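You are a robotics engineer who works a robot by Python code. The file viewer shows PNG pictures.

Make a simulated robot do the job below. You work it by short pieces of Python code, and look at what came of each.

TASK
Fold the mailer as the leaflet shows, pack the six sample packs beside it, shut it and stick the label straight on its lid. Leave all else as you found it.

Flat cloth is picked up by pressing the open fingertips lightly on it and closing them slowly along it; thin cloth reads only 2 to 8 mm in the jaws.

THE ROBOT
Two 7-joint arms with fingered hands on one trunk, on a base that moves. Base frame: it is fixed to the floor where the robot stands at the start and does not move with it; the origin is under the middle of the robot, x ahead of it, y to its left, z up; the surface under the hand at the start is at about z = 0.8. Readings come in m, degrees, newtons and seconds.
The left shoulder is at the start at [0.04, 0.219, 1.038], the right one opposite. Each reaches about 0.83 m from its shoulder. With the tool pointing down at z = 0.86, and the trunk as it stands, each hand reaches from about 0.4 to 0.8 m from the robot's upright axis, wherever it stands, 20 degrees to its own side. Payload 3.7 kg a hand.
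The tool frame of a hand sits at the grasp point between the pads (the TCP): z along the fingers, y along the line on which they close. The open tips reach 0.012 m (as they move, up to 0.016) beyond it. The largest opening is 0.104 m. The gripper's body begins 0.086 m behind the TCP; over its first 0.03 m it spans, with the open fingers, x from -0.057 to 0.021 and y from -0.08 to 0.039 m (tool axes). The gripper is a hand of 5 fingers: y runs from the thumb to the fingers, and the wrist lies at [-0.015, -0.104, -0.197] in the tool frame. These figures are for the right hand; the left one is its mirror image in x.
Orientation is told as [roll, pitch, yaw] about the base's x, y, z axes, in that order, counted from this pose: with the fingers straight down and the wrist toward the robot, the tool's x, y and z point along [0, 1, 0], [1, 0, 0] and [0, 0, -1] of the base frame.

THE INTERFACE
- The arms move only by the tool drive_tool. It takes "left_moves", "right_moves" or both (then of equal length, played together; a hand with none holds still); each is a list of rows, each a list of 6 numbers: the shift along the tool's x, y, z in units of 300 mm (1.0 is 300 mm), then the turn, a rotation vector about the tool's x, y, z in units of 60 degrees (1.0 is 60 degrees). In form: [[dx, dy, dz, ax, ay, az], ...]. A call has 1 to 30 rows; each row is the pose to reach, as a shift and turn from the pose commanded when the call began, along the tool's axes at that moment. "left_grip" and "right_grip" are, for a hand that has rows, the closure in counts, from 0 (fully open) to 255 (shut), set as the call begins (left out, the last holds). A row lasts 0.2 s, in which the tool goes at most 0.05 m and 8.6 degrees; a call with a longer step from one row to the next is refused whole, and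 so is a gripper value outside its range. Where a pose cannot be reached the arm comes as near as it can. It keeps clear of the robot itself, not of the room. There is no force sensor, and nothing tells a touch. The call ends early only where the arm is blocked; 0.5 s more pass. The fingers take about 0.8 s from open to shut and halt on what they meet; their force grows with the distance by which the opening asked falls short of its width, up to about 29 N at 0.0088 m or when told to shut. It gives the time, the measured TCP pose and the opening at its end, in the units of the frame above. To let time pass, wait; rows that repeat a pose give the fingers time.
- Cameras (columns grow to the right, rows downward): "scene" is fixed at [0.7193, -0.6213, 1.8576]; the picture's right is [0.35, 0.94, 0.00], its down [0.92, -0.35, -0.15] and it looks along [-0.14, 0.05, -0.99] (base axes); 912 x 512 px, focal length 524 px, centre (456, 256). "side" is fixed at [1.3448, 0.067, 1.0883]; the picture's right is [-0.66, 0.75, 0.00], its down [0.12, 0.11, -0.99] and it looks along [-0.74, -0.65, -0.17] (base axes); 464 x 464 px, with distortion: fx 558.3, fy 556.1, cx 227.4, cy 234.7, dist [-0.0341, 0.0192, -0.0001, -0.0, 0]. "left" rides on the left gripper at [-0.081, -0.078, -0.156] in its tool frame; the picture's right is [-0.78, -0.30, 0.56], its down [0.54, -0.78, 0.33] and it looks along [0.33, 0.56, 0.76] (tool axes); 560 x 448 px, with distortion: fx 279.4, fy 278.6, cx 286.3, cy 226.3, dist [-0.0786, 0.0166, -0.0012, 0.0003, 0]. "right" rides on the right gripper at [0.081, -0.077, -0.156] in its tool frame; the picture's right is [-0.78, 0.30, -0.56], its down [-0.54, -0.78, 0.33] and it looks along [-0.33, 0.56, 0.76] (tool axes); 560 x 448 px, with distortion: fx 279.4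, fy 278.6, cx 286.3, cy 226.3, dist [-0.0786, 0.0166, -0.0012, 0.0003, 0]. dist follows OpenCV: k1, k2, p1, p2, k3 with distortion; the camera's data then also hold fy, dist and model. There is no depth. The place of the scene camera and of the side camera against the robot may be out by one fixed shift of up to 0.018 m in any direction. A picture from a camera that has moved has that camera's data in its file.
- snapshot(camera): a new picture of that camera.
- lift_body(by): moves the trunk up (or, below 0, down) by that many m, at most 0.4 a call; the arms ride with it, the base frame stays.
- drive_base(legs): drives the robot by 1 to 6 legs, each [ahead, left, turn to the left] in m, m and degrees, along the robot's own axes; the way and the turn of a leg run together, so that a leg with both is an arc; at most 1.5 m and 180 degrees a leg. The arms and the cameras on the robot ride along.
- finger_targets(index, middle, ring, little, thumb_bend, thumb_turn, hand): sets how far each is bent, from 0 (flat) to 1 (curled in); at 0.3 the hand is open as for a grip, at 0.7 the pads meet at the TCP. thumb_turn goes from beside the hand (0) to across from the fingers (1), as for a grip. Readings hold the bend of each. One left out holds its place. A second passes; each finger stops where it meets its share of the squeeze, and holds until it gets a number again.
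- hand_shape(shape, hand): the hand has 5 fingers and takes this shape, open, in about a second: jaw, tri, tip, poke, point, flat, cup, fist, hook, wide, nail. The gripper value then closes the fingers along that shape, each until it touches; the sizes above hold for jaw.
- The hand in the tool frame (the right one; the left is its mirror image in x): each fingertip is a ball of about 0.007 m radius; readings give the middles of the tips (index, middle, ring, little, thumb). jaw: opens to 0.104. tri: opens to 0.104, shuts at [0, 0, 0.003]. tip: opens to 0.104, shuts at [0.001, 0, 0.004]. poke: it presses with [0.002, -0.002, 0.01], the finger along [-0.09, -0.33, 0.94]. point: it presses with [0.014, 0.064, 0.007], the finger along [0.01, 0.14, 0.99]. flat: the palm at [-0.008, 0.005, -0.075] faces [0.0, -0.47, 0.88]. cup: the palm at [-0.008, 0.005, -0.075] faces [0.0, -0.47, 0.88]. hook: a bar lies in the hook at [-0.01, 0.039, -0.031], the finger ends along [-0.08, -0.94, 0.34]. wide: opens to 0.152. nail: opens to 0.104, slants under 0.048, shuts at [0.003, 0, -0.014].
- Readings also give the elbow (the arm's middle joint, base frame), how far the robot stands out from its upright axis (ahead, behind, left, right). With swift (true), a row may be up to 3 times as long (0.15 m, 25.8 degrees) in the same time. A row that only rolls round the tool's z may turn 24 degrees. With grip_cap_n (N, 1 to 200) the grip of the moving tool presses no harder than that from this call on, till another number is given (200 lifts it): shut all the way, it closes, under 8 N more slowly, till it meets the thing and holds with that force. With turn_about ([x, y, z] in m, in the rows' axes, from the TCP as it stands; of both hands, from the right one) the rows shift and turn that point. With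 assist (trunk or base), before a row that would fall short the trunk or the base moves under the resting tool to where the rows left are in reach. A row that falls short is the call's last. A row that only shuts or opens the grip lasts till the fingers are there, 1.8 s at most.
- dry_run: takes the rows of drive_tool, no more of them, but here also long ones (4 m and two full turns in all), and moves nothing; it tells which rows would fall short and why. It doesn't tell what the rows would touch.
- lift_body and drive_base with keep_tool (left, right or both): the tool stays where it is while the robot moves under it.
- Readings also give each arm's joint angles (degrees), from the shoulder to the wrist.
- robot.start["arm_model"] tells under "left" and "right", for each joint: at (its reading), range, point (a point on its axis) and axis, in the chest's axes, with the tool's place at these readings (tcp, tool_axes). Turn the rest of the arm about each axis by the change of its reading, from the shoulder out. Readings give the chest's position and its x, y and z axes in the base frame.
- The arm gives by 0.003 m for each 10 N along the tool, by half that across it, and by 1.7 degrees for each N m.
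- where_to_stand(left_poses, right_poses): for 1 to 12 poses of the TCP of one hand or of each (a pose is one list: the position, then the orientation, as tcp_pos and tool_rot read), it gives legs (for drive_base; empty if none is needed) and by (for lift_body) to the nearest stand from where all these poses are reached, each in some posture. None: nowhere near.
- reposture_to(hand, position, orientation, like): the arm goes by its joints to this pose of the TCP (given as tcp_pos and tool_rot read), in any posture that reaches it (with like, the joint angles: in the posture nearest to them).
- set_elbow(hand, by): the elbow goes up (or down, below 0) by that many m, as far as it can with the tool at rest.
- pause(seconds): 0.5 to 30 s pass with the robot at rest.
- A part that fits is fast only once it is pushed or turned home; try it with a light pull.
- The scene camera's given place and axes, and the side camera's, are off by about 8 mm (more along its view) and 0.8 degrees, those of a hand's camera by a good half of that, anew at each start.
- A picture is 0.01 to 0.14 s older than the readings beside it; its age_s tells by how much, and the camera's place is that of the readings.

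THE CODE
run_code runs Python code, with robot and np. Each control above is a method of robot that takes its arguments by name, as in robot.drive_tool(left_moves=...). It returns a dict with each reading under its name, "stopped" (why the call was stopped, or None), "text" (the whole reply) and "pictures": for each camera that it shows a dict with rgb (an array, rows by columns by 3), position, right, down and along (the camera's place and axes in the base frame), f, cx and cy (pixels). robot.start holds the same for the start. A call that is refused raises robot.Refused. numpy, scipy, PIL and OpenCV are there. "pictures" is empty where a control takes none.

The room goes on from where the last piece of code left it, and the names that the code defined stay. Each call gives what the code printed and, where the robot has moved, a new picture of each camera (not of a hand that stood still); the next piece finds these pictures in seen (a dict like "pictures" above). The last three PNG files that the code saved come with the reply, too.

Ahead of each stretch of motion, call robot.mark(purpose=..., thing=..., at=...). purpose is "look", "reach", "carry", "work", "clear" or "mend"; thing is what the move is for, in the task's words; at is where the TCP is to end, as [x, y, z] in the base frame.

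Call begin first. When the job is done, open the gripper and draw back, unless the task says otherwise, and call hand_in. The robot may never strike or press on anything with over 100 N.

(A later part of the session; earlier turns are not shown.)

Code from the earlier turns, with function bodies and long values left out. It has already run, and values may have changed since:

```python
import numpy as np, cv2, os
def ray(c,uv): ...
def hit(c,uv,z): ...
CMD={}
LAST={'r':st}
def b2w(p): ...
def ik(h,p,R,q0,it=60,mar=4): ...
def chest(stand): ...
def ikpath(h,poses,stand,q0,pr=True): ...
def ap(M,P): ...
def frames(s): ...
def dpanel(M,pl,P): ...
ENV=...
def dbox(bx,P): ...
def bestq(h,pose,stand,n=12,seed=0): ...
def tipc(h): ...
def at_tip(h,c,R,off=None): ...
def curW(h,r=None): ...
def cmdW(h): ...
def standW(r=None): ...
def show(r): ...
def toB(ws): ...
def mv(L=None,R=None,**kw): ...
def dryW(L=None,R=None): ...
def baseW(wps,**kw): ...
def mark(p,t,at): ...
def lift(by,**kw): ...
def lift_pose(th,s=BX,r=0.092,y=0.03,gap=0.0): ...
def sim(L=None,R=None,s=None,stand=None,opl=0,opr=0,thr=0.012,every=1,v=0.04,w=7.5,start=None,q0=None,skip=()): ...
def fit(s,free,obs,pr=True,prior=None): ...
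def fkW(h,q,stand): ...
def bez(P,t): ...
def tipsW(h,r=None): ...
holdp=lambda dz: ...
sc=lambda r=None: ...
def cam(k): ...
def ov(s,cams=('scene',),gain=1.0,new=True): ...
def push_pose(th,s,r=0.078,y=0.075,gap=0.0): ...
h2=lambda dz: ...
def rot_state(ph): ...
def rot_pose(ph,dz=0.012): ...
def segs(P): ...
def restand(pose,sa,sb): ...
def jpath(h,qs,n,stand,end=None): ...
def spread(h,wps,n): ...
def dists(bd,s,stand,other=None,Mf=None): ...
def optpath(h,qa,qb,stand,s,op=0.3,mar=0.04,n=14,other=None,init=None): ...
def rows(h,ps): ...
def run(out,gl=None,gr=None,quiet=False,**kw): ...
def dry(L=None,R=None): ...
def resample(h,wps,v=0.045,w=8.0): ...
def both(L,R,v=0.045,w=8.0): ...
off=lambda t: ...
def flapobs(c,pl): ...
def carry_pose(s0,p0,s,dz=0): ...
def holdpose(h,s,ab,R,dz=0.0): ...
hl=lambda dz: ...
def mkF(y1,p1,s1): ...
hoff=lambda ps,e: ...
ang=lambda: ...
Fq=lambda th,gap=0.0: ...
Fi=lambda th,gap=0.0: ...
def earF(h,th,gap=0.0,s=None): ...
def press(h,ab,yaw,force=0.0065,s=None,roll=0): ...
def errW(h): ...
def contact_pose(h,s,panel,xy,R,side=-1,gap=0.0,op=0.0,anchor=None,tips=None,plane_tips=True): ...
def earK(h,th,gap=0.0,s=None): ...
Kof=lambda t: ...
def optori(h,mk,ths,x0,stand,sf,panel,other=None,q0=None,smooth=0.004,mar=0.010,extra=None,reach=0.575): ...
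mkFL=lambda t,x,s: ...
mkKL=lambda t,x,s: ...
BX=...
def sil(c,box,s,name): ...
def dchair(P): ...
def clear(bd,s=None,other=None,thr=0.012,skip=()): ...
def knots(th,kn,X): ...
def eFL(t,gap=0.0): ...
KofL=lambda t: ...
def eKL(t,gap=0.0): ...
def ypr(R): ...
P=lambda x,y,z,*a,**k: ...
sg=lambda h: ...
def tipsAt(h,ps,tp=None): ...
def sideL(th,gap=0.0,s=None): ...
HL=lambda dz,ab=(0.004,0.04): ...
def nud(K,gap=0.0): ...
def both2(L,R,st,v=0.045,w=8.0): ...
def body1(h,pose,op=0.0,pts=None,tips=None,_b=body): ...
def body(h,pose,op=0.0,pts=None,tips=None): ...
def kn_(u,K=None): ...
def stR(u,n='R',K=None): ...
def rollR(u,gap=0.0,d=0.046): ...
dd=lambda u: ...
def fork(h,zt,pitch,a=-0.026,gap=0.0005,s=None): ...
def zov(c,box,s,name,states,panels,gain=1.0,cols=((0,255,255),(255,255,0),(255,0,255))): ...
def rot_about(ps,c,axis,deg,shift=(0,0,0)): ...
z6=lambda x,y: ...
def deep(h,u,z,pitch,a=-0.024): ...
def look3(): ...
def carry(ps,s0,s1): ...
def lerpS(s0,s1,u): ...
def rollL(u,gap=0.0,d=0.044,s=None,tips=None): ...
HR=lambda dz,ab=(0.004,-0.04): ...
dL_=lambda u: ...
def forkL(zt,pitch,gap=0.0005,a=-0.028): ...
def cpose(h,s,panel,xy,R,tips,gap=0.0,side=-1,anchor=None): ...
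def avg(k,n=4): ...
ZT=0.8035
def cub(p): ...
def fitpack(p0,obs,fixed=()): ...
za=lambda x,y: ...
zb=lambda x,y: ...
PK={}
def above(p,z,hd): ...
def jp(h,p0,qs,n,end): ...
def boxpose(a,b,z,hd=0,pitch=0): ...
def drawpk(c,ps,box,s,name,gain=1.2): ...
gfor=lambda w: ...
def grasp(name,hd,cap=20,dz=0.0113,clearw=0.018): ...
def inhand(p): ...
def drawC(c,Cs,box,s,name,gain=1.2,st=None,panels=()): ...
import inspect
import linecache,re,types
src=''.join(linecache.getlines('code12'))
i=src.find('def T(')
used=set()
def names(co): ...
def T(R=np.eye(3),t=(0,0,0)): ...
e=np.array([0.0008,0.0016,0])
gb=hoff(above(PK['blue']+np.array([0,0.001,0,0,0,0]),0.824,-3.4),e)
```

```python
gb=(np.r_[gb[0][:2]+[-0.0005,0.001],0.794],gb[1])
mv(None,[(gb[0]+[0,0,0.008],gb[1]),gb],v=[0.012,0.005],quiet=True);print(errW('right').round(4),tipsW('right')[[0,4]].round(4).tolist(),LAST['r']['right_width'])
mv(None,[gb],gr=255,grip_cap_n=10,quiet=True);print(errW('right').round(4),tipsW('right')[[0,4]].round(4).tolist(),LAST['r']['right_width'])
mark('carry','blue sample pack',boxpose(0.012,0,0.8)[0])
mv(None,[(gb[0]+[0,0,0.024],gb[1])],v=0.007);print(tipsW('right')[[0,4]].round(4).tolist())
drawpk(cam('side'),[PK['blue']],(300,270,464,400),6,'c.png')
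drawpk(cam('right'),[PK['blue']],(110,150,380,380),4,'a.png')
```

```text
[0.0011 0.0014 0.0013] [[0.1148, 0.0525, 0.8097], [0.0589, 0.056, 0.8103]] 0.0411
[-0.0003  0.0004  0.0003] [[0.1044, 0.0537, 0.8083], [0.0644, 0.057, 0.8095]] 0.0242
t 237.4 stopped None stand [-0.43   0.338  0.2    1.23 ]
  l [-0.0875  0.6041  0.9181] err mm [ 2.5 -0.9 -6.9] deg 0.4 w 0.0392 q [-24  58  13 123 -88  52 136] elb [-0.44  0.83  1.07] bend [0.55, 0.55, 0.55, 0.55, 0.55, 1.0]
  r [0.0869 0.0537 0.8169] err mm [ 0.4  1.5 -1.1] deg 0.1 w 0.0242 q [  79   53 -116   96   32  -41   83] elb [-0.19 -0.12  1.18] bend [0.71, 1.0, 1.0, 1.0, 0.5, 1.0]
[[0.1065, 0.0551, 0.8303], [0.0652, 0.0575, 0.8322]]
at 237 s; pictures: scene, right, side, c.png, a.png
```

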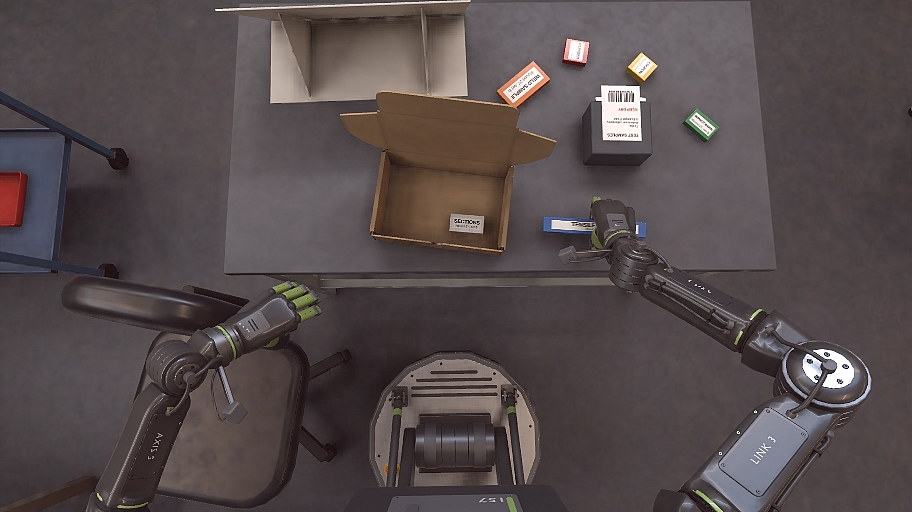

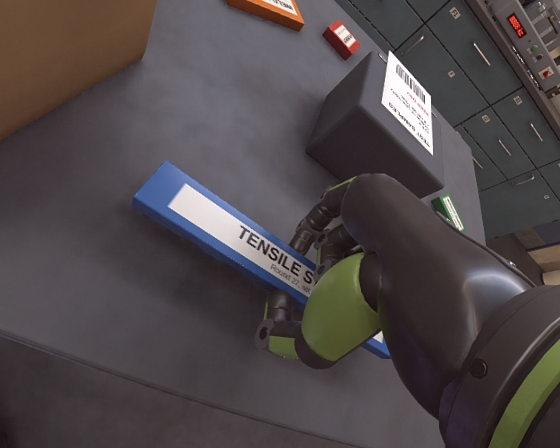

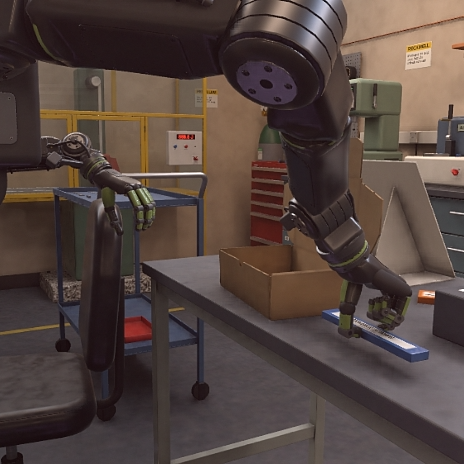

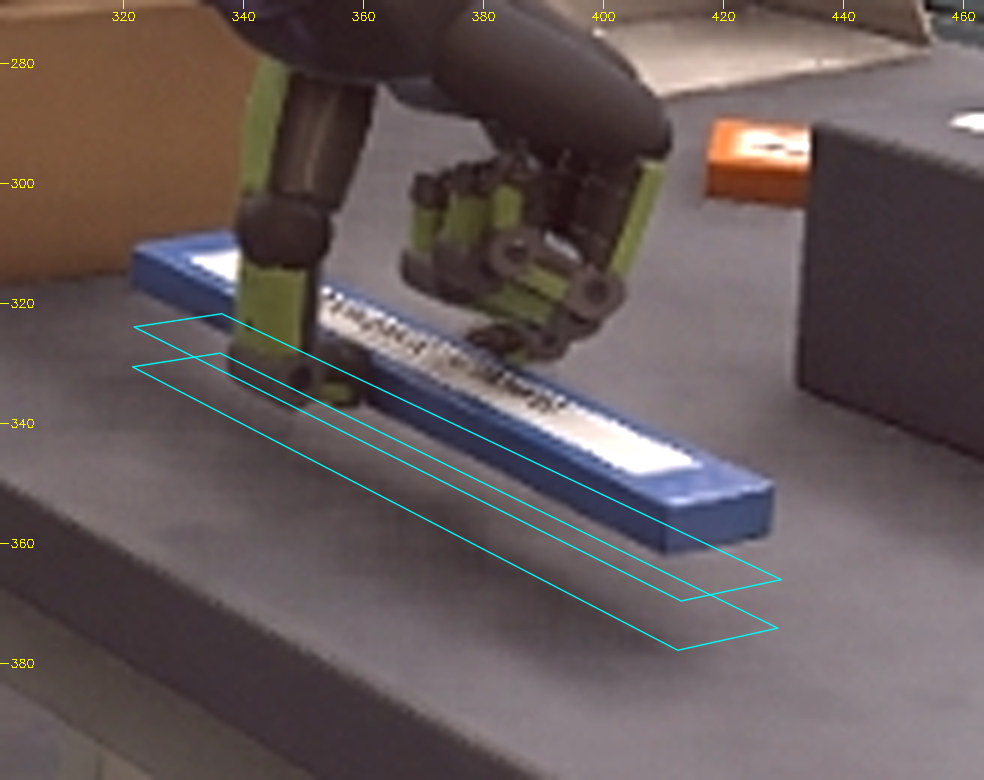

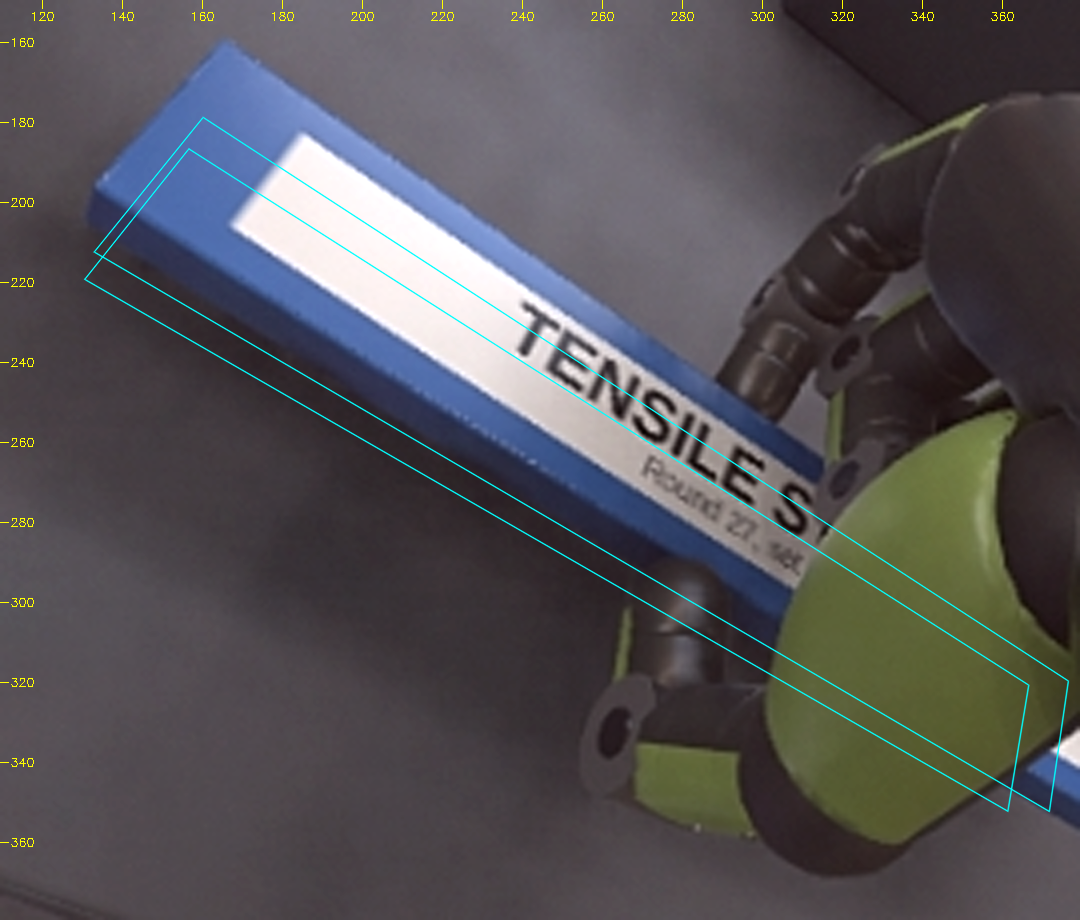

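```python
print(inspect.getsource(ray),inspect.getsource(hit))
cs=cam('side');pc,Rc=curW('right')
def hitx(c,px,x):
    o,d=ray(c,px) if isinstance(ray(c,px),tuple) else (np.array(c['position']),ray(c,px))
    o2=b2w(o);d2=b2w(o+d)-o2;o3=(o2-pc)@Rc;d3=d2@Rc
    return o3+d3*(x-o3[0])/d3[0]
for nm,px,xx in (('PIP',(404,318),-0.002),('MCP',(411,292),-0.02),('MCP',(411,292),-0.04),('thIP',(337.5,328),0.0),('thMP',(339,305),0),('tip',(381,327),0),('thtip',(356,332),0)):
    print(nm,hitx(cs,px,xx).round(4))
pb=PK['blue'].copy();pb=np.r_[pb[0]-0.002,pb[1],pb[2:],ZT+0.022]
drawpk(cam('right'),[pb],(110,150,400,380),4,'a.png');drawpk(cs,[pb],(300,270,464,400),6,'c.png');drawpk(cam('scene'),[pb],(530,190,660,260),8,'b.png')
```

```text
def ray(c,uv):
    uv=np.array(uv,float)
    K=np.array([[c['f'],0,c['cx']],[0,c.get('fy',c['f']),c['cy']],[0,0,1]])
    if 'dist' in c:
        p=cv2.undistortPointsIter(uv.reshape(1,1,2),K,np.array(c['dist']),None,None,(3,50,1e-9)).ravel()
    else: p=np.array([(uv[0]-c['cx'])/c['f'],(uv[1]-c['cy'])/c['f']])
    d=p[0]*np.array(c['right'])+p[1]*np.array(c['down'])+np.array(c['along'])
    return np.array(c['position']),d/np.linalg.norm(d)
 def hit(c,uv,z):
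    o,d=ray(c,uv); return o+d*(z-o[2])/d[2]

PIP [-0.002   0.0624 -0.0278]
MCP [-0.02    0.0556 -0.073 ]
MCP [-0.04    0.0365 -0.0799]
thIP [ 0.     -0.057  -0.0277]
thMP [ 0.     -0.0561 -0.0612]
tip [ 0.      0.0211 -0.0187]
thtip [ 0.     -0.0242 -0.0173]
at 237 s; pictures: a.png, c.png, b.png
```

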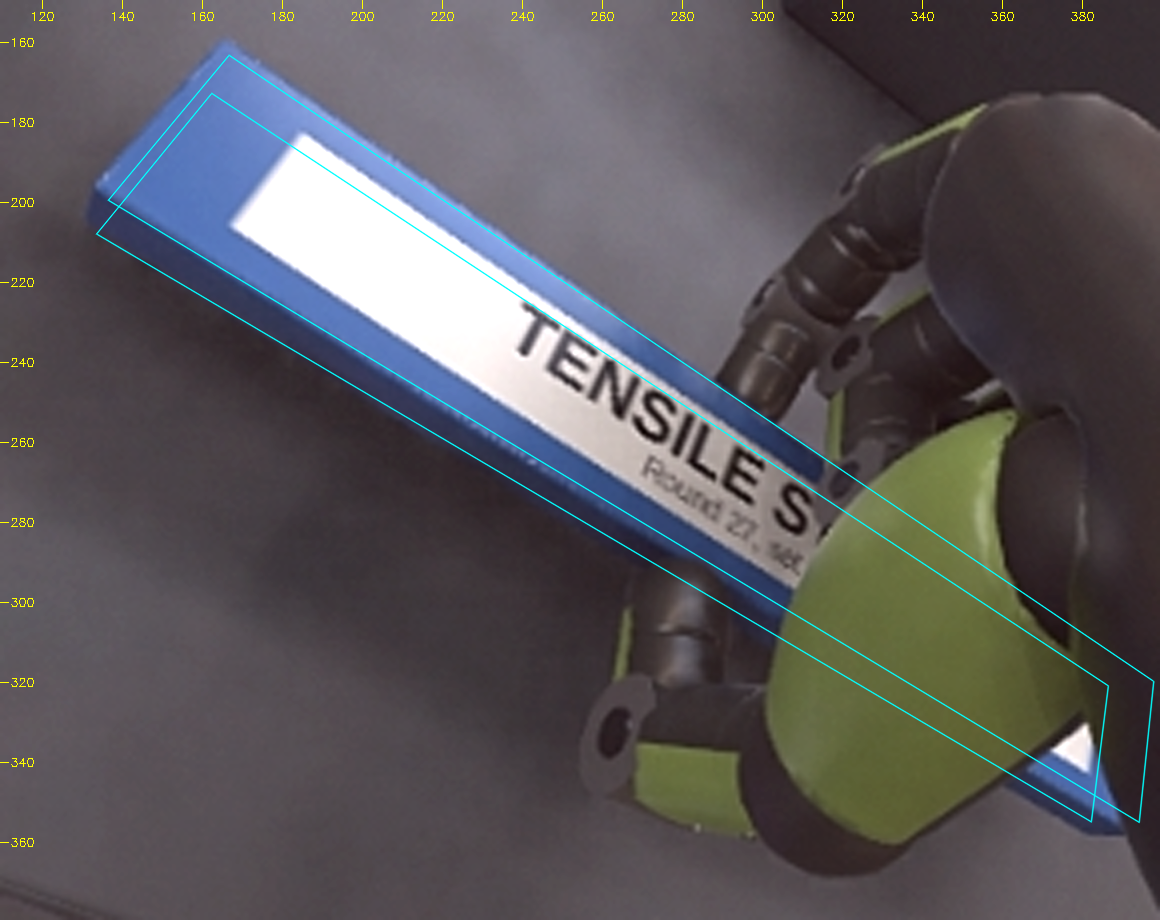

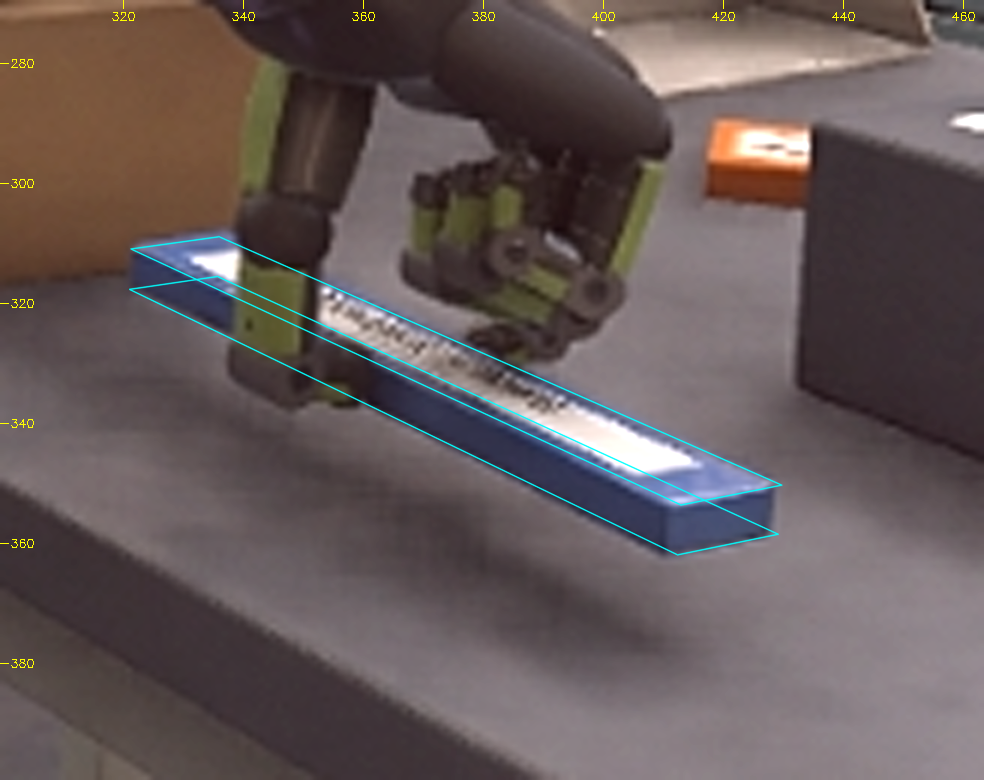

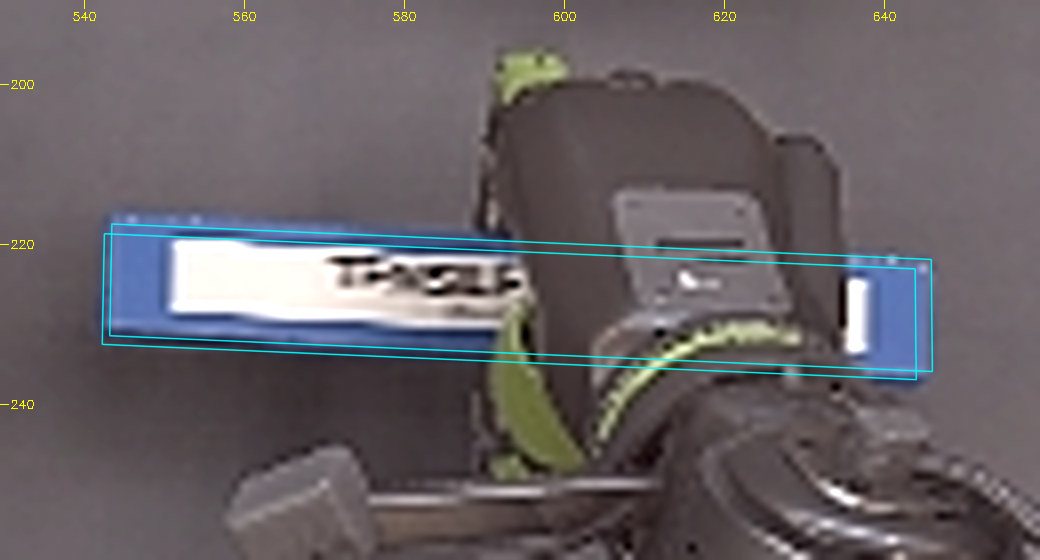

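```python
e=np.array([0.0003,0.0012,-0.0005])
tgt=hoff(boxpose(0.009,0.004,0.7985,0.6),e)
path=[P(0.088,0.06,0.86,-3.6),P(0.10,0.12,0.897,-5),P(0.130,0.30,0.899,-7.3),hoff(boxpose(0.006,0.004,0.888,0.6),e),hoff(boxpose(0.008,0.004,0.82,0.6),e),tgt]
assert dryW(None,path)
mv(None,path,v=[0.016,0.025,0.032,0.025,0.022,0.010])
print(tipsW('right')[[0,4]].round(4).tolist())
```

```text
DRY: every row is in reach
t 242.3 stopped None stand [-0.431  0.341  0.2    1.232]
  l [-0.0877  0.6045  0.9183] err mm [ 2.3 -0.5 -6.7] deg 0.4 w 0.0392 q [-24  58  12 123 -89  52 136] elb [-0.44  0.83  1.07] bend [0.55, 0.55, 0.55, 0.55, 0.55, 1.0]
  r [0.145  0.3571 0.7989] err mm [ 0.3  1.3 -0.1] deg 0.4 w 0.0232 q [  72    2 -110   62   40  -59   93] elb [-0.09  0.12  1.13] bend [0.71, 1.0, 1.0, 1.0, 0.5, 1.0]
[[0.1642, 0.3577, 0.8118], [0.1245, 0.3607, 0.8133]]
at 242 s; pictures: scene, right, side
```

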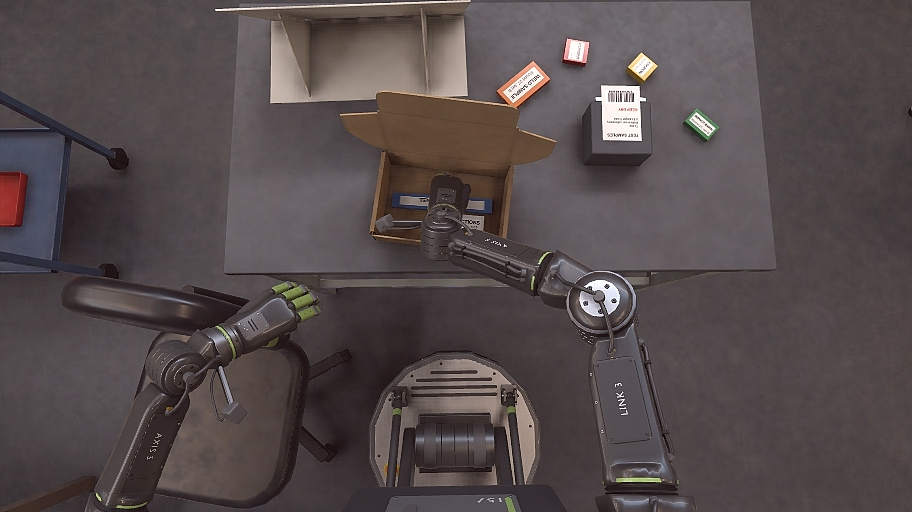

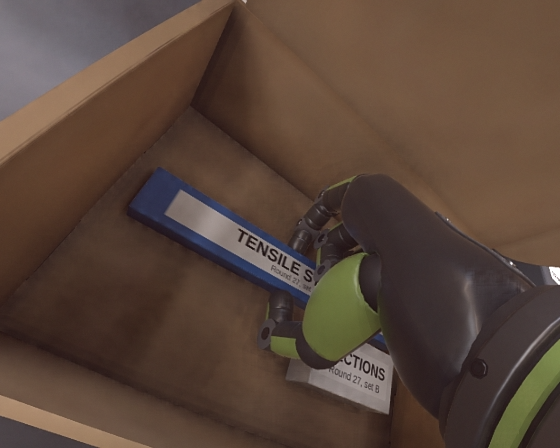

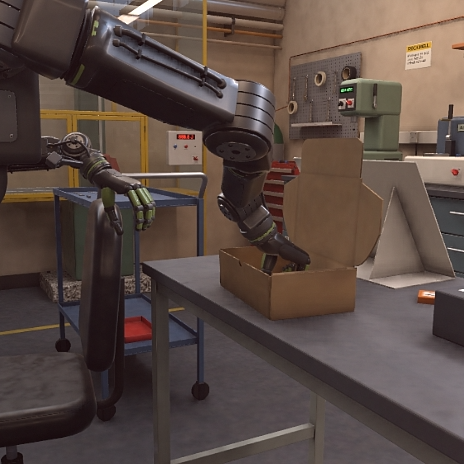

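```python
pw=np.r_[boxpose(-0.029,-0.051,0)[0][:2],ang()+90,0.069,0.0366,0.019,0.806]
pbl=np.r_[boxpose(0.008,0.003,0)[0][:2],ang()+90,0.205,0.0285,0.011,0.806]
drawC(cam('right'),[cub(pw),cub(pbl)],(110,150,420,430),3,'a.png',gain=1.5,st=BX,panels=['base'])
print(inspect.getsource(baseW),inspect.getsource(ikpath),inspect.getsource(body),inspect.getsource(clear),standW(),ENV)
```

```text
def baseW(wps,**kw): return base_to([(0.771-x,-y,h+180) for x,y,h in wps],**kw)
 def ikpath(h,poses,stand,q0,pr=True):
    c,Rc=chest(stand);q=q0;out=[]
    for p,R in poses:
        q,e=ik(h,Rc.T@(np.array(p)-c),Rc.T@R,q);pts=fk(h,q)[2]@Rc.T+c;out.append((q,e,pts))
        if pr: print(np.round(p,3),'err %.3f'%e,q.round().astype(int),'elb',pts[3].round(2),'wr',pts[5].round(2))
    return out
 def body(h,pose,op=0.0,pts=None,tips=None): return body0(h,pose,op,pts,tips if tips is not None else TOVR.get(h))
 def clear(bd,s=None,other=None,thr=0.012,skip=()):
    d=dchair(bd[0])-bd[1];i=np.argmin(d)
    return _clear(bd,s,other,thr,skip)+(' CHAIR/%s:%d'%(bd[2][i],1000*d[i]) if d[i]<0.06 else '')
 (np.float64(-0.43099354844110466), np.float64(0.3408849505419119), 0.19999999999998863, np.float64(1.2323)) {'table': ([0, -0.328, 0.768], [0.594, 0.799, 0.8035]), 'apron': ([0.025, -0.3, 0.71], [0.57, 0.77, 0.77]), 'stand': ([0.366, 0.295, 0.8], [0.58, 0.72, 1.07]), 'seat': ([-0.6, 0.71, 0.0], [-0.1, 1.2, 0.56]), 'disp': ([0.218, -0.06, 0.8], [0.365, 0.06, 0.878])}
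at 242 s; pictures: a.png
```

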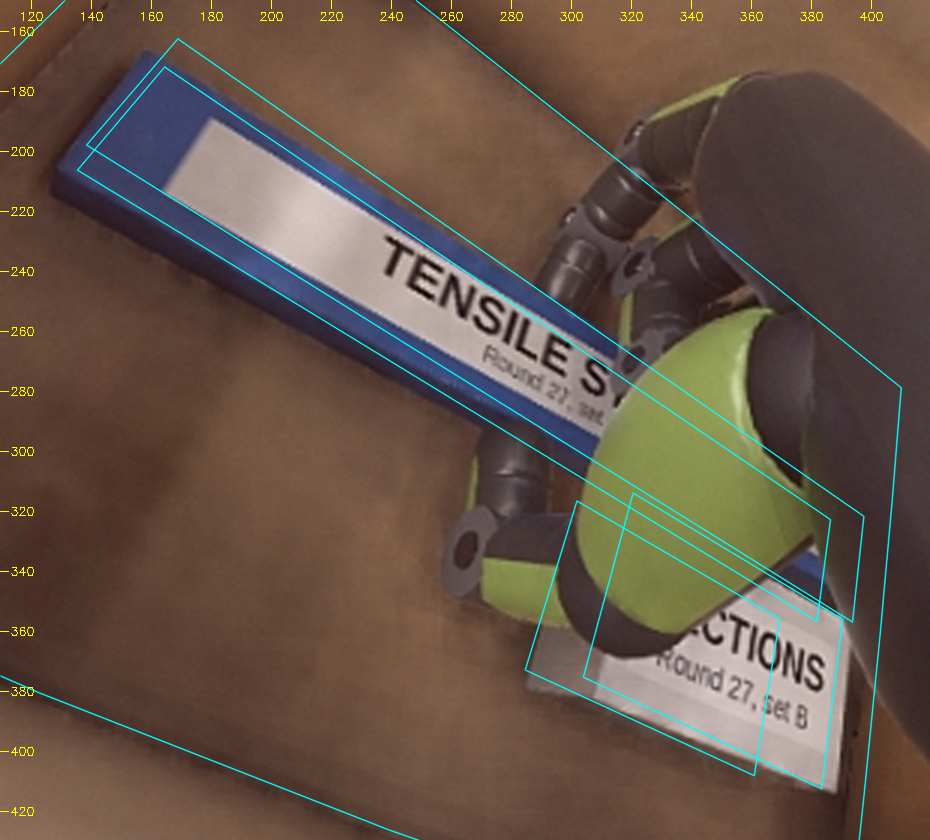

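```python
Mi=np.linalg.inv(frames(BX)['base']);cr=cam('right')
ab=lambda c,px,z: ap(Mi,b2w(hit(c,px,z)))[0].round(4)
print('blue',ab(cr,(158,166),0.817),ab(cr,(128,204),0.817),ab(cr,(127,212),0.806),'white',ab(cr,(307,383),0.825),ab(cr,(388,414),0.825),ab(cr,(285,381),0.806))
print('floor corner',ab(cr,(192,104),0.806), 'scene blue',ab(cam('scene'),(392,194),0.817),ab(cam('scene'),(391,207),0.817),ab(cam('scene'),(492,199),0.817),ab(cam('scene'),(491,213),0.817))
zov(cam('scene'),(360,140,530,260),6,'b.png',[BX],['base'],1.3)
st=(-0.185,0.34,0.2,1.2323)
q0={h:np.array(LAST['r'][h+'_joint angles']) for h in CMD}
pg=PK['green']
L0=(cmdW('left')[0]+[0.246,0,0],cmdW('left')[1])
R0_=P(0.145+0.246-0.15,0.10,0.96,10)
for stt in (st,(-0.24,0.30,0.2,1.2323)):
    print(stt)
    sim(None,[above(pg,0.87,46),above(pg,0.815,46),above(pg,0.87,46),P(0.16,-0.05,0.93,60),P(0.12,0.25,0.93,78),boxpose(-0.031,0.042,0.91,90),boxpose(-0.031,0.042,0.818,90)],s=BX,stand=stt,start=dict(left=L0,right=P(0.25,-0.1,0.95,30)),q0=dict(left=q0['left'],right=np.array([72,67,-106,69,40,-43,55.])),every=3,opr=0.06)
```

```text
blue [0.0162 0.1085 0.012 ] [-0.0121  0.1073  0.012 ] [-0.0116  0.1068  0.001 ] white [-0.0503 -0.0199  0.02  ] [-0.047  -0.0902  0.02  ] [-0.0514 -0.0185  0.001 ]
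floor corner [0.0812 0.1212 0.001 ] scene blue [0.0137 0.1076 0.012 ] [-0.0136  0.1058  0.012 ] [ 0.0291 -0.0972  0.012 ] [-0.0003 -0.0985  0.012 ]
(-0.185, 0.34, 0.2, 1.2323)
0 r [ 0.264 -0.123  0.93 ] [  83   84 -103   87  118  -41  -47] 
3 r [ 0.308 -0.192  0.87 ] [ 65  64 -86  43 137 -61 -86] 
6 r [ 0.308 -0.192  0.842] [ 56  60 -72  37 129 -63 -88] 
9 r [ 0.258 -0.144  0.89 ] [ 50  77 -67  71 125 -56 -75] 
12 r [ 0.185 -0.074  0.92 ] [ 45  91 -67  99 124 -48 -69] 
15 r [0.15  0.025 0.93 ] [ 44  91 -66 119 110 -43 -52] 
18 r [0.135 0.138 0.93 ] [ 46  77 -66 130  86 -47 -26] dR/fing:7
21 r [0.12 0.25 0.93] [ 49  56 -69 133  69 -58  -7] 
24 r [0.113 0.363 0.915] [ 50  32 -75 126  55 -65   5] 
27 r [0.111 0.4   0.849] [ 45  25 -80 115  47 -60   2] 
28 r [0.111 0.4   0.818] [ 42  25 -81 111  45 -56   0] table/tip:3 base/tip:0
(-0.24, 0.3, 0.2, 1.2323)
0 r [ 0.264 -0.123  0.93 ] [  83   74 -102   82  114  -40  -39] 
3 r [ 0.308 -0.192  0.87 ] [ 67  53 -83  33 131 -62 -82] 
6 r [ 0.308 -0.192  0.842] [ 58  47 -55  25 110 -67 -85] 
9 r [ 0.258 -0.144  0.89 ] [ 47  65 -53  66 110 -61 -66] 
12 r [ 0.185 -0.074  0.92 ] [ 39  79 -52  96 110 -53 -56] 
15 r [0.15  0.025 0.93 ] [ 40  77 -54 113  98 -51 -40] 
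18 r [0.135 0.138 0.93 ] [ 45  62 -58 121  82 -57 -22] dR/fing:7
21 r [0.12 0.25 0.93] [ 50  43 -65 121  69 -64 -10] 
24 r [0.113 0.363 0.915] [ 52  23 -71 112  59 -66  -2] 
27 r [0.111 0.4   0.849] [ 47  16 -76 101  53 -60  -6] 
28 r [0.111 0.4   0.818] [ 45  16 -77  97  52 -56  -8] table/tip:3 base/tip:0
at 242 s; pictures: b.png
```

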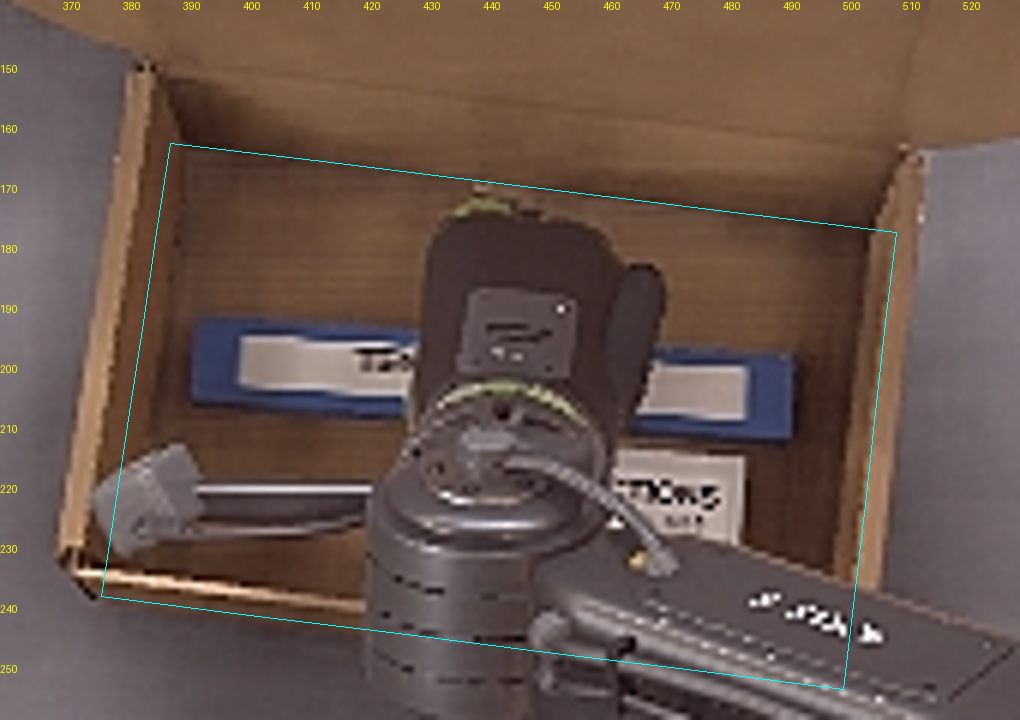

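```python
e=errW('right')
t2=hoff(boxpose(0.009,0.001,0.7995,-3.4),np.array([0.0003,0.0012,0]))
mv(None,[t2],v=0.004,w=2.5,quiet=True)
mark('clear','blue sample pack',t2[0]+[0,0,0.1])
mv(None,[t2],gr=gfor(0.035),quiet=True);print(LAST['r']['right_width'],tipsW('right')[[0,4]].round(4).tolist())
path=[(t2[0]+[-0.002,0,0.025],t2[1]),(t2[0]+[-0.012,-0.005,0.10],t2[1]),P(0.06,0.20,0.93,-2),P(0.01,-0.04,0.94,10)]
mark('reach','green sample pack',[pg[0],pg[1],0.815])
assert dryW(None,path)
mv(None,path,v=[0.015,0.04,0.045,0.045])
```

```text
0.0359 [[0.1705, 0.3519, 0.8117], [0.121, 0.3617, 0.8124]]
DRY: every row is in reach
t 247.7 stopped None stand [-0.432  0.338  0.2    1.234]
  l [-0.0898  0.6021  0.9202] err mm [ 0.2 -2.9 -4.8] deg 0.3 w 0.0392 q [-24  58  12 122 -89  52 135] elb [-0.45  0.83  1.08] bend [0.55, 0.55, 0.55, 0.55, 0.55, 1.0]
  r [ 0.0096 -0.0403  0.9387] err mm [-0.4 -0.3 -1.3] deg 0.1 w 0.0357 q [  97   84 -117  113   63  -38   32] elb [-0.34 -0.19  1.23] bend [0.67, 0.93, 0.95, 0.96, 0.46, 1.0]
at 248 s; pictures: scene, right, side
```

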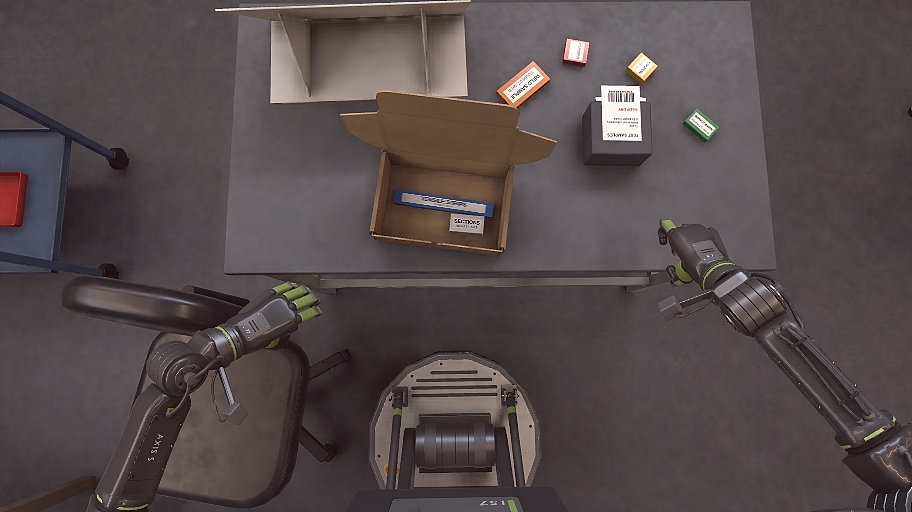

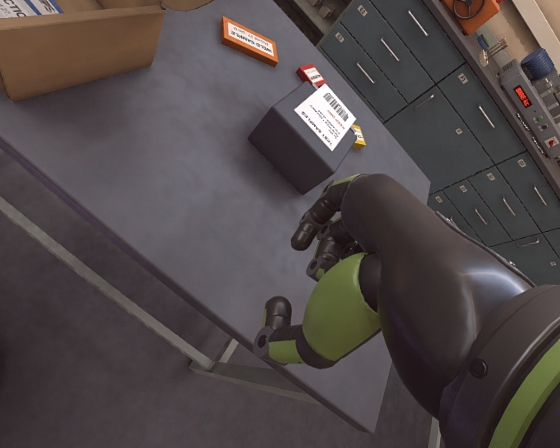

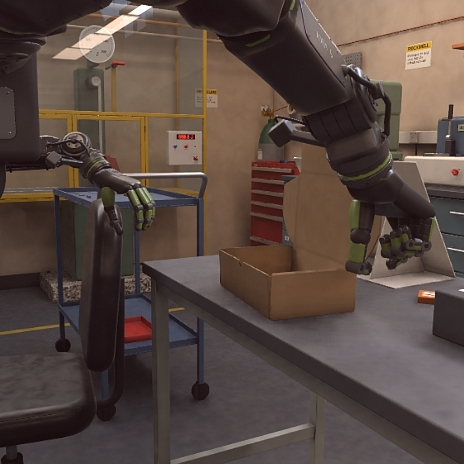

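```python
print(LAST['r']['stands out'])
st0=standW();qn={h:np.array(LAST['r'][h+'_joint angles']) for h in CMD}
for dx in (0,0.06,0.12,0.18,0.245):
    stt=(st0[0]+dx,)+tuple(st0[1:]);o=[]
    for h in CMD:
        ps=(curW(h)[0]+[dx,0,0],curW(h)[1]);(q_,e_,pt),=ikpath(h,[ps],stt,qn[h],False);o.append(clear(body(h,ps,0.04,pt),BX,None,0.05))
    print(dx,o)
stt=(st0[0]+0.245,)+tuple(st0[1:])
L0=(cmdW('left')[0]+[0.245,0,0],cmdW('left')[1]);R1=(cmdW('right')[0]+[0.245,0,0],cmdW('right')[1])
po,pr_,py=PK['orange'],PK['red'],PK['yellow']
inb=lambda a,b,z,hd:[boxpose(a,b,0.912,hd),boxpose(a,b,z,hd),boxpose(a,b,0.912,hd)]
full=[above(pg,0.87,46),above(pg,0.815,46),above(pg,0.87,46),P(0.15,-0.05,0.92,60),P(0.10,0.22,0.92,78)]+inb(-0.032,0.042,0.818,90)+[P(0.11,0.22,0.92,65),P(0.17,0.06,0.93,45),P(0.31,0.07,0.93,40),above(po,0.87,40),above(po,0.815,40),above(po,0.87,40),P(0.31,0.07,0.93,30),P(0.15,0.07,0.93,15),P(0.115,0.22,0.92,0)]+inb(-0.008,0.045,0.83,0)+[P(0.115,0.22,0.92,-5),P(0.15,0.07,0.93,-5),P(0.36,0.06,0.93,-11),above(pr_,0.87,-11),above(pr_,0.815,-11)]
q=sim(None,full,s=BX,stand=stt,start=dict(left=L0,right=R1),q0=qn,every=3,opr=0.06,thr=0.02)
```

```text
[0.507, 0.287, 0.565, 0.599]
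0 ['', '']
0.06 ['', '']
0.12 ['', '']
0.18 ['', '']
0.245 ['', 'disp/tip:49']
0 r [ 0.266 -0.07   0.926] [  93   84 -115  103   81  -32    6] 
3 r [ 0.297 -0.161  0.884] [ 73  72 -99  64 135 -46 -71] 
6 r [ 0.308 -0.192  0.815] [ 55  55 -75  28 134 -63 -94] table/tip:0
9 r [ 0.281 -0.168  0.878] [ 54  71 -70  59 126 -59 -78] 
12 r [ 0.203 -0.097  0.903] [ 45  87 -68  91 125 -48 -72] 
15 r [ 0.143 -0.011  0.92 ] [ 43  94 -69 115 117 -41 -62] 
18 r [0.121 0.104 0.92 ] [ 43  84 -67 129  91 -42 -34] 
21 r [0.1  0.22 0.92] [ 45  63 -69 136  69 -53 -11] 
24 r [0.106 0.328 0.915] [ 48  39 -73 130  56 -64   3] 
27 r [0.11  0.4   0.881] [ 47  25 -78 118  49 -64   4] 
30 r [0.11  0.4   0.849] [ 44  25 -79 115  47 -60   2] 
33 r [0.11  0.364 0.914] [ 49  31 -74 126  52 -67   8] 
36 r [0.11  0.256 0.918] [ 44  54 -69 137  54 -59   9] 
39 r [0.134 0.156 0.924] [ 41  75 -64 135  64 -46   4] dR/tip:13 dR/fing:4
42 r [0.17 0.06 0.93] [ 40  87 -63 126  78 -37  -6] 
45 r [0.275 0.068 0.93 ] [ 48  69 -59 108  78 -49  -7] 
48 r [0.355 0.126 0.9  ] [ 53  49 -62  90  70 -52  -6] 
51 r [0.399 0.181 0.842] [ 53  34 -65  73  66 -47  -9] 
54 r [0.399 0.181 0.87 ] [ 55  36 -64  76  66 -50  -7] 
57 r [0.332 0.098 0.915] [ 51  56 -60  99  66 -52   6] 
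60 r [0.23 0.07 0.93] [ 41  75 -58 124  53 -50  32] 
63 r [0.141 0.108 0.928] [ 32  78 -60 140  28 -64  64] ERR0.041 
66 r [0.115 0.22  0.92 ] [  65   44 -102  140   20  -99  102] ERR0.051 
69 r [0.126 0.328 0.915] [  85   10 -115  131   41  -99  132] 
72 r [0.134 0.4   0.885] [  82   -3 -115  115   44  -97  134] 
75 r [0.134 0.4   0.857] [  75   -2 -116  112   38  -98  132] 
78 r [0.13  0.364 0.914] [  87    2 -115  124   46  -98  135] 
81 r [0.119 0.256 0.918] [  84   25 -118  140   33  -99  128] ERR0.012 
84 r [0.132 0.145 0.925] [ 65  63 -98 140  21 -87  96] ERR0.065 
87 r [0.185 0.068 0.93 ] [ 60  77 -85 138  30 -69  80] 
90 r [0.29  0.063 0.93 ] [ 65  64 -82 117  39 -67  72] 
93 r [0.389 0.061 0.915] [ 67  51 -81  93  43 -62  63] 
96 r [0.475 0.065 0.87 ] [ 67  34 -81  61  47 -51  51] 
98 r [0.475 0.065 0.815] [ 63  30 -81  53  45 -44  51] table/tip:0
at 248 s; pictures: none, as the robot has not moved
```

```python
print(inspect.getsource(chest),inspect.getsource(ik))
def dsw(h,ps,stand):
    c_,Rc_=chest(stand);sh=c_+Rc_@np.array([0.0396,-0.2173 if h=='right' else 0.2173,0.001])
    return np.linalg.norm(ps[0]+ps[1]@np.array([-0.015 if h=='right' else 0.015,-0.104,-0.197])-sh)
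for ps in (above(pg,0.815,46),P(0.1,0.22,0.92,78),P(0.119,0.256,0.918,-5),P(0.185,0.068,0.93,-6),above(pr_,0.815,-11),P(0.11,0.256,0.918,70)): print(round(dsw('right',ps,stt),3),end=' ')
print()
key=dict(g46=above(pg,0.815,46),o40=above(po,0.815,40),r_11=above(pr_,0.815,-11),r79=above(pr_,0.815,79),y46=above(py,0.815,46),y_44=above(py,0.815,-44),p80=P(0.10,0.19,0.92,80),p45=P(0.11,0.17,0.92,45),p0=P(0.13,0.14,0.92,0),b82=boxpose(-0.03,0.042,0.818,90),b0=boxpose(-0.008,0.045,0.83,0))
for s_ in ((-0.185,0.34,0.2,1.234),(-0.22,0.30,0.2,1.234),(-0.22,0.24,0.2,1.234),(-0.2,0.2,0.2,1.234),(-0.24,0.2,0.2,1.234),(-0.2,0.15,0.2,1.234)):
    print(s_,{k_:round(dsw('right',p_,s_),3) for k_,p_ in key.items()})
```

```text
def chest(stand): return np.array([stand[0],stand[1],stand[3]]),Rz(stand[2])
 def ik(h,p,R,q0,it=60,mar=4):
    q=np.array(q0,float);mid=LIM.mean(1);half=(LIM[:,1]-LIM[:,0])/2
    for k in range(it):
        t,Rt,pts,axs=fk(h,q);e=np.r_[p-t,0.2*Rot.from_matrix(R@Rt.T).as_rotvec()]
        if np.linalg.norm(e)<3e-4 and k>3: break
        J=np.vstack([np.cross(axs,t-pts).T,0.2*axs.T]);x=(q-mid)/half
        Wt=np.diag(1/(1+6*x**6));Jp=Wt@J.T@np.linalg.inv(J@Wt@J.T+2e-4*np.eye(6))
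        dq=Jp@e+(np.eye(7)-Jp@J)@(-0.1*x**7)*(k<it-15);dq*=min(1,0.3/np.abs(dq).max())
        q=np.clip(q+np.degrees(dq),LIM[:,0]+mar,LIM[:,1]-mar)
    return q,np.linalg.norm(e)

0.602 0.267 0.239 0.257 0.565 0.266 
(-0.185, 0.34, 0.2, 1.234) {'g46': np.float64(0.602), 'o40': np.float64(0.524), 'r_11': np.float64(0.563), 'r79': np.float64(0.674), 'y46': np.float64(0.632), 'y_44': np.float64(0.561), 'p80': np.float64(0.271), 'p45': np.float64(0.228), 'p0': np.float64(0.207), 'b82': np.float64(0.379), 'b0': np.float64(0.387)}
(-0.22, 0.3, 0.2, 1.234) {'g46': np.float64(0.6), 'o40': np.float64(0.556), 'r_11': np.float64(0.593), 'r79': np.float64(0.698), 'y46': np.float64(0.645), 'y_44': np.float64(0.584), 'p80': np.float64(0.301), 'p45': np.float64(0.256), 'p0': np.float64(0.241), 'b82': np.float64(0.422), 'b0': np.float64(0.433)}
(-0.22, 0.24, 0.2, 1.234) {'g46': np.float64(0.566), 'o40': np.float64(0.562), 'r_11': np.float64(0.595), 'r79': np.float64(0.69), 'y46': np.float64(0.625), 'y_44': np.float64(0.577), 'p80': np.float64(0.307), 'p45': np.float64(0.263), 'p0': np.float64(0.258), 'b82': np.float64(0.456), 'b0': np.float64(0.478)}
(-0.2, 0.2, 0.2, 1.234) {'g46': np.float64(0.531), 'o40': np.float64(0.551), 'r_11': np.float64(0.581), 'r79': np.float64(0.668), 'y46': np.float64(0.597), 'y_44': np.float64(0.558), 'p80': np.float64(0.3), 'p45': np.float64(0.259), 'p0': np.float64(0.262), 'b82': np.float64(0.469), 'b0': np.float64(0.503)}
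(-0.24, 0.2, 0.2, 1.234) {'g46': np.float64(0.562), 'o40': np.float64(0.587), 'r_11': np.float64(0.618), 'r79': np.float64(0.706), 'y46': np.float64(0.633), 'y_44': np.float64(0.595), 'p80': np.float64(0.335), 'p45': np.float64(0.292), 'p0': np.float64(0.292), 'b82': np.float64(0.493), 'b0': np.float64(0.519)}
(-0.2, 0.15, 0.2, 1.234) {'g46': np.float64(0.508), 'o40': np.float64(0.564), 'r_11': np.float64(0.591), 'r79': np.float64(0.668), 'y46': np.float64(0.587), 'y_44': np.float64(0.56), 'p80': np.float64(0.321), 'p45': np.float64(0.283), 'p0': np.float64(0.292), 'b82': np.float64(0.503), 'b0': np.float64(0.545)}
at 248 s; pictures: none, as the robot has not moved
```

```python
dxy=np.array([-0.195-st0[0],0.30-st0[1],0]);stt=(-0.195,0.30,0.2,st0[3])
L0=(cmdW('left')[0]+dxy,cmdW('left')[1]);R1=(cmdW('right')[0]+dxy,cmdW('right')[1])
for h,ps in (('left',L0),('right',R1)):
    (q_,e_,pt),=ikpath(h,[ps],stt,qn[h],False);print(h,ps[0].round(3),clear(body(h,ps,0.04,pt),BX,None,0.08))
PA=[P(0.135,0.07,0.92,72),P(0.098,0.20,0.918,82)];PR=PA[::-1]
full=[above(pg,0.87,46),above(pg,0.815,46),above(pg,0.87,46),P(0.19,-0.10,0.915,58)]+PA+inb(-0.032,0.042,0.818,90)+PR+[P(0.30,0.06,0.925,50),above(po,0.87,40),above(po,0.815,40),above(po,0.87,40),P(0.30,0.06,0.925,50)]+PA+inb(0.0,0.045,0.83,90)+PR+[P(0.36,0.05,0.925,15),above(pr_,0.87,-11),above(pr_,0.815,-11),above(pr_,0.87,-11),P(0.38,0.05,0.925,15)]+PA+inb(0.0,0.045,0.845,90)+PR+[P(0.36,-0.05,0.925,-10),above(py,0.87,-44),above(py,0.815,-44)]
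q=sim(None,full,s=BX,stand=stt,start=dict(left=L0,right=R1),q0=qn,every=3,opr=0.06,thr=0.02)
```

```text
left [0.147 0.567 0.925] dL/tip:76 dL/fing:74 sL/tip:73 rL/tip:73 iL/tip:79
right [ 0.247 -0.078  0.94 ] disp/tip:51 disp/fing:72
0 r [ 0.259 -0.1    0.926] [  93   83 -114  104   79  -32    9] 
3 r [ 0.295 -0.169  0.884] [  75   72 -100   70  131  -42  -64] 
6 r [ 0.308 -0.192  0.815] [ 56  58 -79  43 133 -55 -86] table/tip:0
9 r [ 0.278 -0.169  0.881] [ 57  72 -75  67 125 -53 -72] 
12 r [ 0.19  -0.1    0.915] [ 53  87 -75  98 121 -47 -66] 
15 r [0.157 0.002 0.918] [ 53  85 -76 116 107 -43 -50] 
18 r [0.126 0.103 0.92 ] [ 54  76 -77 128  88 -45 -30] 
21 r [0.098 0.2   0.918] [ 55  59 -79 133  71 -51 -12] 
24 r [0.104 0.3   0.915] [ 55  38 -80 127  59 -59   4] 
27 r [0.11  0.4   0.912] [ 56  18 -82 115  53 -64  11] 
30 r [0.11  0.4   0.818] [ 47  18 -86 105  45 -53   4] table/tip:3 base/tip:0
33 r [0.11  0.4   0.912] [ 56  18 -81 115  53 -64  11] 
36 r [0.104 0.3   0.915] [ 54  38 -79 127  59 -60   4] 
39 r [0.098 0.2   0.918] [ 53  59 -77 133  71 -52 -12] 
42 r [0.126 0.103 0.92 ] [ 52  76 -74 128  88 -45 -30] 
45 r [0.201 0.066 0.922] [ 54  73 -71 115  91 -46 -29] 
48 r [0.3   0.06  0.925] [ 59  61 -70  98  86 -49 -19] 
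51 r [0.36  0.133 0.892] [ 61  44 -73  86  73 -48  -5] 
54 r [0.399 0.181 0.842] [ 60  31 -75  70  67 -43  -2] 
57 r [0.399 0.181 0.87 ] [ 62  32 -74  74  67 -47   0] 
60 r [0.34  0.109 0.903] [ 60  50 -71  91  76 -49  -9] 
63 r [0.267 0.062 0.924] [ 56  65 -69 104  87 -49 -22] 
66 r [0.168 0.068 0.921] [ 50  76 -70 120  92 -46 -33] 
69 r [0.116 0.135 0.919] [ 49  71 -72 130  81 -48 -24] 
72 r [0.105 0.233 0.917] [ 51  51 -74 131  67 -57  -7] 
75 r [0.127 0.333 0.914] [ 54  30 -77 120  59 -63   2] 
78 r [0.142 0.399 0.885] [ 53  18 -79 107  55 -61   2] 
81 r [0.142 0.399 0.857] [ 50  18 -80 104  53 -58   0] 
84 r [0.135 0.366 0.913] [ 54  24 -77 115  58 -64   3] 
87 r [0.113 0.266 0.916] [ 52  44 -74 128  63 -60  -4] 
90 r [0.107 0.168 0.919] [ 49  65 -72 132  76 -51 -18] 
93 r [0.135 0.07  0.92 ] [ 47  80 -69 125  93 -45 -37] 
96 r [0.219 0.062 0.922] [ 51  72 -67 116  79 -45 -10] 
99 r [0.304 0.055 0.924] [ 54  61 -66 105  63 -51  15] 
102 r [0.389 0.054 0.911] [ 58  47 -65  89  49 -57  35] 
105 r [0.475 0.065 0.87 ] [ 61  28 -66  59  37 -57  47] 
108 r [0.475 0.065 0.842] [ 59  26 -66  55  36 -53  47] 
111 r [0.428 0.058 0.898] [ 59  40 -65  78  45 -58  38] 
114 r [0.349 0.053 0.924] [ 56  55 -64  97  59 -54  20] 
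117 r [0.258 0.06  0.923] [ 51  67 -65 111  74 -47  -3] 
120 r [0.166 0.068 0.921] [ 47  77 -67 122  89 -45 -28] 
123 r [0.116 0.135 0.919] [ 47  70 -69 130  81 -49 -24] 
126 r [0.105 0.233 0.917] [ 49  51 -72 131  67 -58  -8] 
129 r [0.127 0.333 0.914] [ 52  30 -75 120  59 -64   1] 
132 r [0.142 0.399 0.879] [ 51  18 -78 107  54 -61   1] 
135 r [0.142 0.399 0.912] [ 54  17 -76 110  56 -65   3] 
138 r [0.12  0.299 0.915] [ 51  37 -74 124  61 -63  -1] 
141 r [0.098 0.2   0.918] [ 48  58 -71 133  71 -55 -13] 
144 r [0.126 0.103 0.92 ] [ 46  75 -67 128  87 -47 -30] 
147 r [0.176 0.048 0.921] [ 46  79 -66 121  86 -42 -22] 
150 r [0.237 0.015 0.922] [ 47  76 -65 115  71 -43   5] 
153 r [ 0.299 -0.017  0.924] [ 50  69 -62 107  56 -50  30] 
156 r [ 0.36  -0.05   0.925] [ 53  59 -61  94  45 -61  48] 
159 r [ 0.406 -0.064  0.892] [ 55  47 -61  79  35 -68  64] 
162 r [ 0.437 -0.074  0.842] [ 56  36 -62  59  28 -67  73] 
163 r [ 0.437 -0.074  0.815] [ 54  34 -63  54  27 -63  74] table/tip:0
at 248 s; pictures: none, as the robot has not moved
```

```python
mark('reach','green sample pack',[pg[0],pg[1],0.815])
baseW([(-0.195,0.30,0.2)])
path=[above(pg,0.868,46)]
assert dryW(None,path)
mv(None,path,v=0.04)
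show(robot.hand_shape(shape='tri',hand='right'))
drawpk(cam('right'),[pg],(180,190,380,390),5,'a.png')
```

```text
legs [[0.237, -0.04, 0.0]]
t 253.6 stopped stopped in leg 1: the robot was blocked (the scanner: something stands in the base's way); the commanded pose is now the measured one stand [-0.241  0.306  0.3    1.236]
  l [0.1032 0.5713 0.9191] err mm [0. 0. 0.] deg 0.0 w 0.0392 q [-24  58  12 122 -89  52 135] elb [-0.25  0.8   1.08] bend [0.55, 0.55, 0.55, 0.55, 0.55, 1.0]
  r [ 0.2034 -0.0725  0.9382] err mm [0. 0. 0.] deg 0.0 w 0.0357 q [  97   84 -117  113   63  -38   32] elb [-0.15 -0.22  1.23] bend [0.67, 0.93, 0.95, 0.96, 0.46, 1.0]
base uv [ 1.0132 -0.3048  0.    ] 180.29999999999998
DRY: every row is in reach
t 255.2 stopped None stand [-0.239  0.305  0.3    1.236]
  l [0.1037 0.5713 0.919 ] err mm [ 0.5 -0.  -0.1] deg 0.0 w 0.0392 q [-24  58  12 123 -89  52 135] elb [-0.25  0.8   1.08] bend [0.55, 0.55, 0.55, 0.55, 0.55, 1.0]
  r [ 0.3065 -0.1907  0.8716] err mm [-1.1  0.8  3.6] deg 0.3 w 0.0357 q [ 72  53 -97  33 143 -60 -86] elb [-0.01 -0.15  1.17] bend [0.67, 0.93, 0.95, 0.96, 0.46, 1.0]
t 256.1 stopped None stand [-0.241  0.305  0.3    1.236]
  l [0.1035 0.5711 0.9191] err mm [ 0.3 -0.2  0. ] deg 0.0 w 0.0392 q [-24  58  12 123 -89  52 135] elb [-0.25  0.8   1.08] bend [0.55, 0.55, 0.55, 0.55, 0.55, 1.0]
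  r [ 0.3066 -0.1912  0.8721] err mm [-1.   0.3  4.1] deg 0.3 w 0.0941 q [ 72  53 -97  33 143 -60 -86] elb [-0.01 -0.15  1.17] bend [0.31, 0.34, 0.95, 0.96, 0.35, 0.97]
at 257 s; pictures: scene, right, left, side, a.png
```

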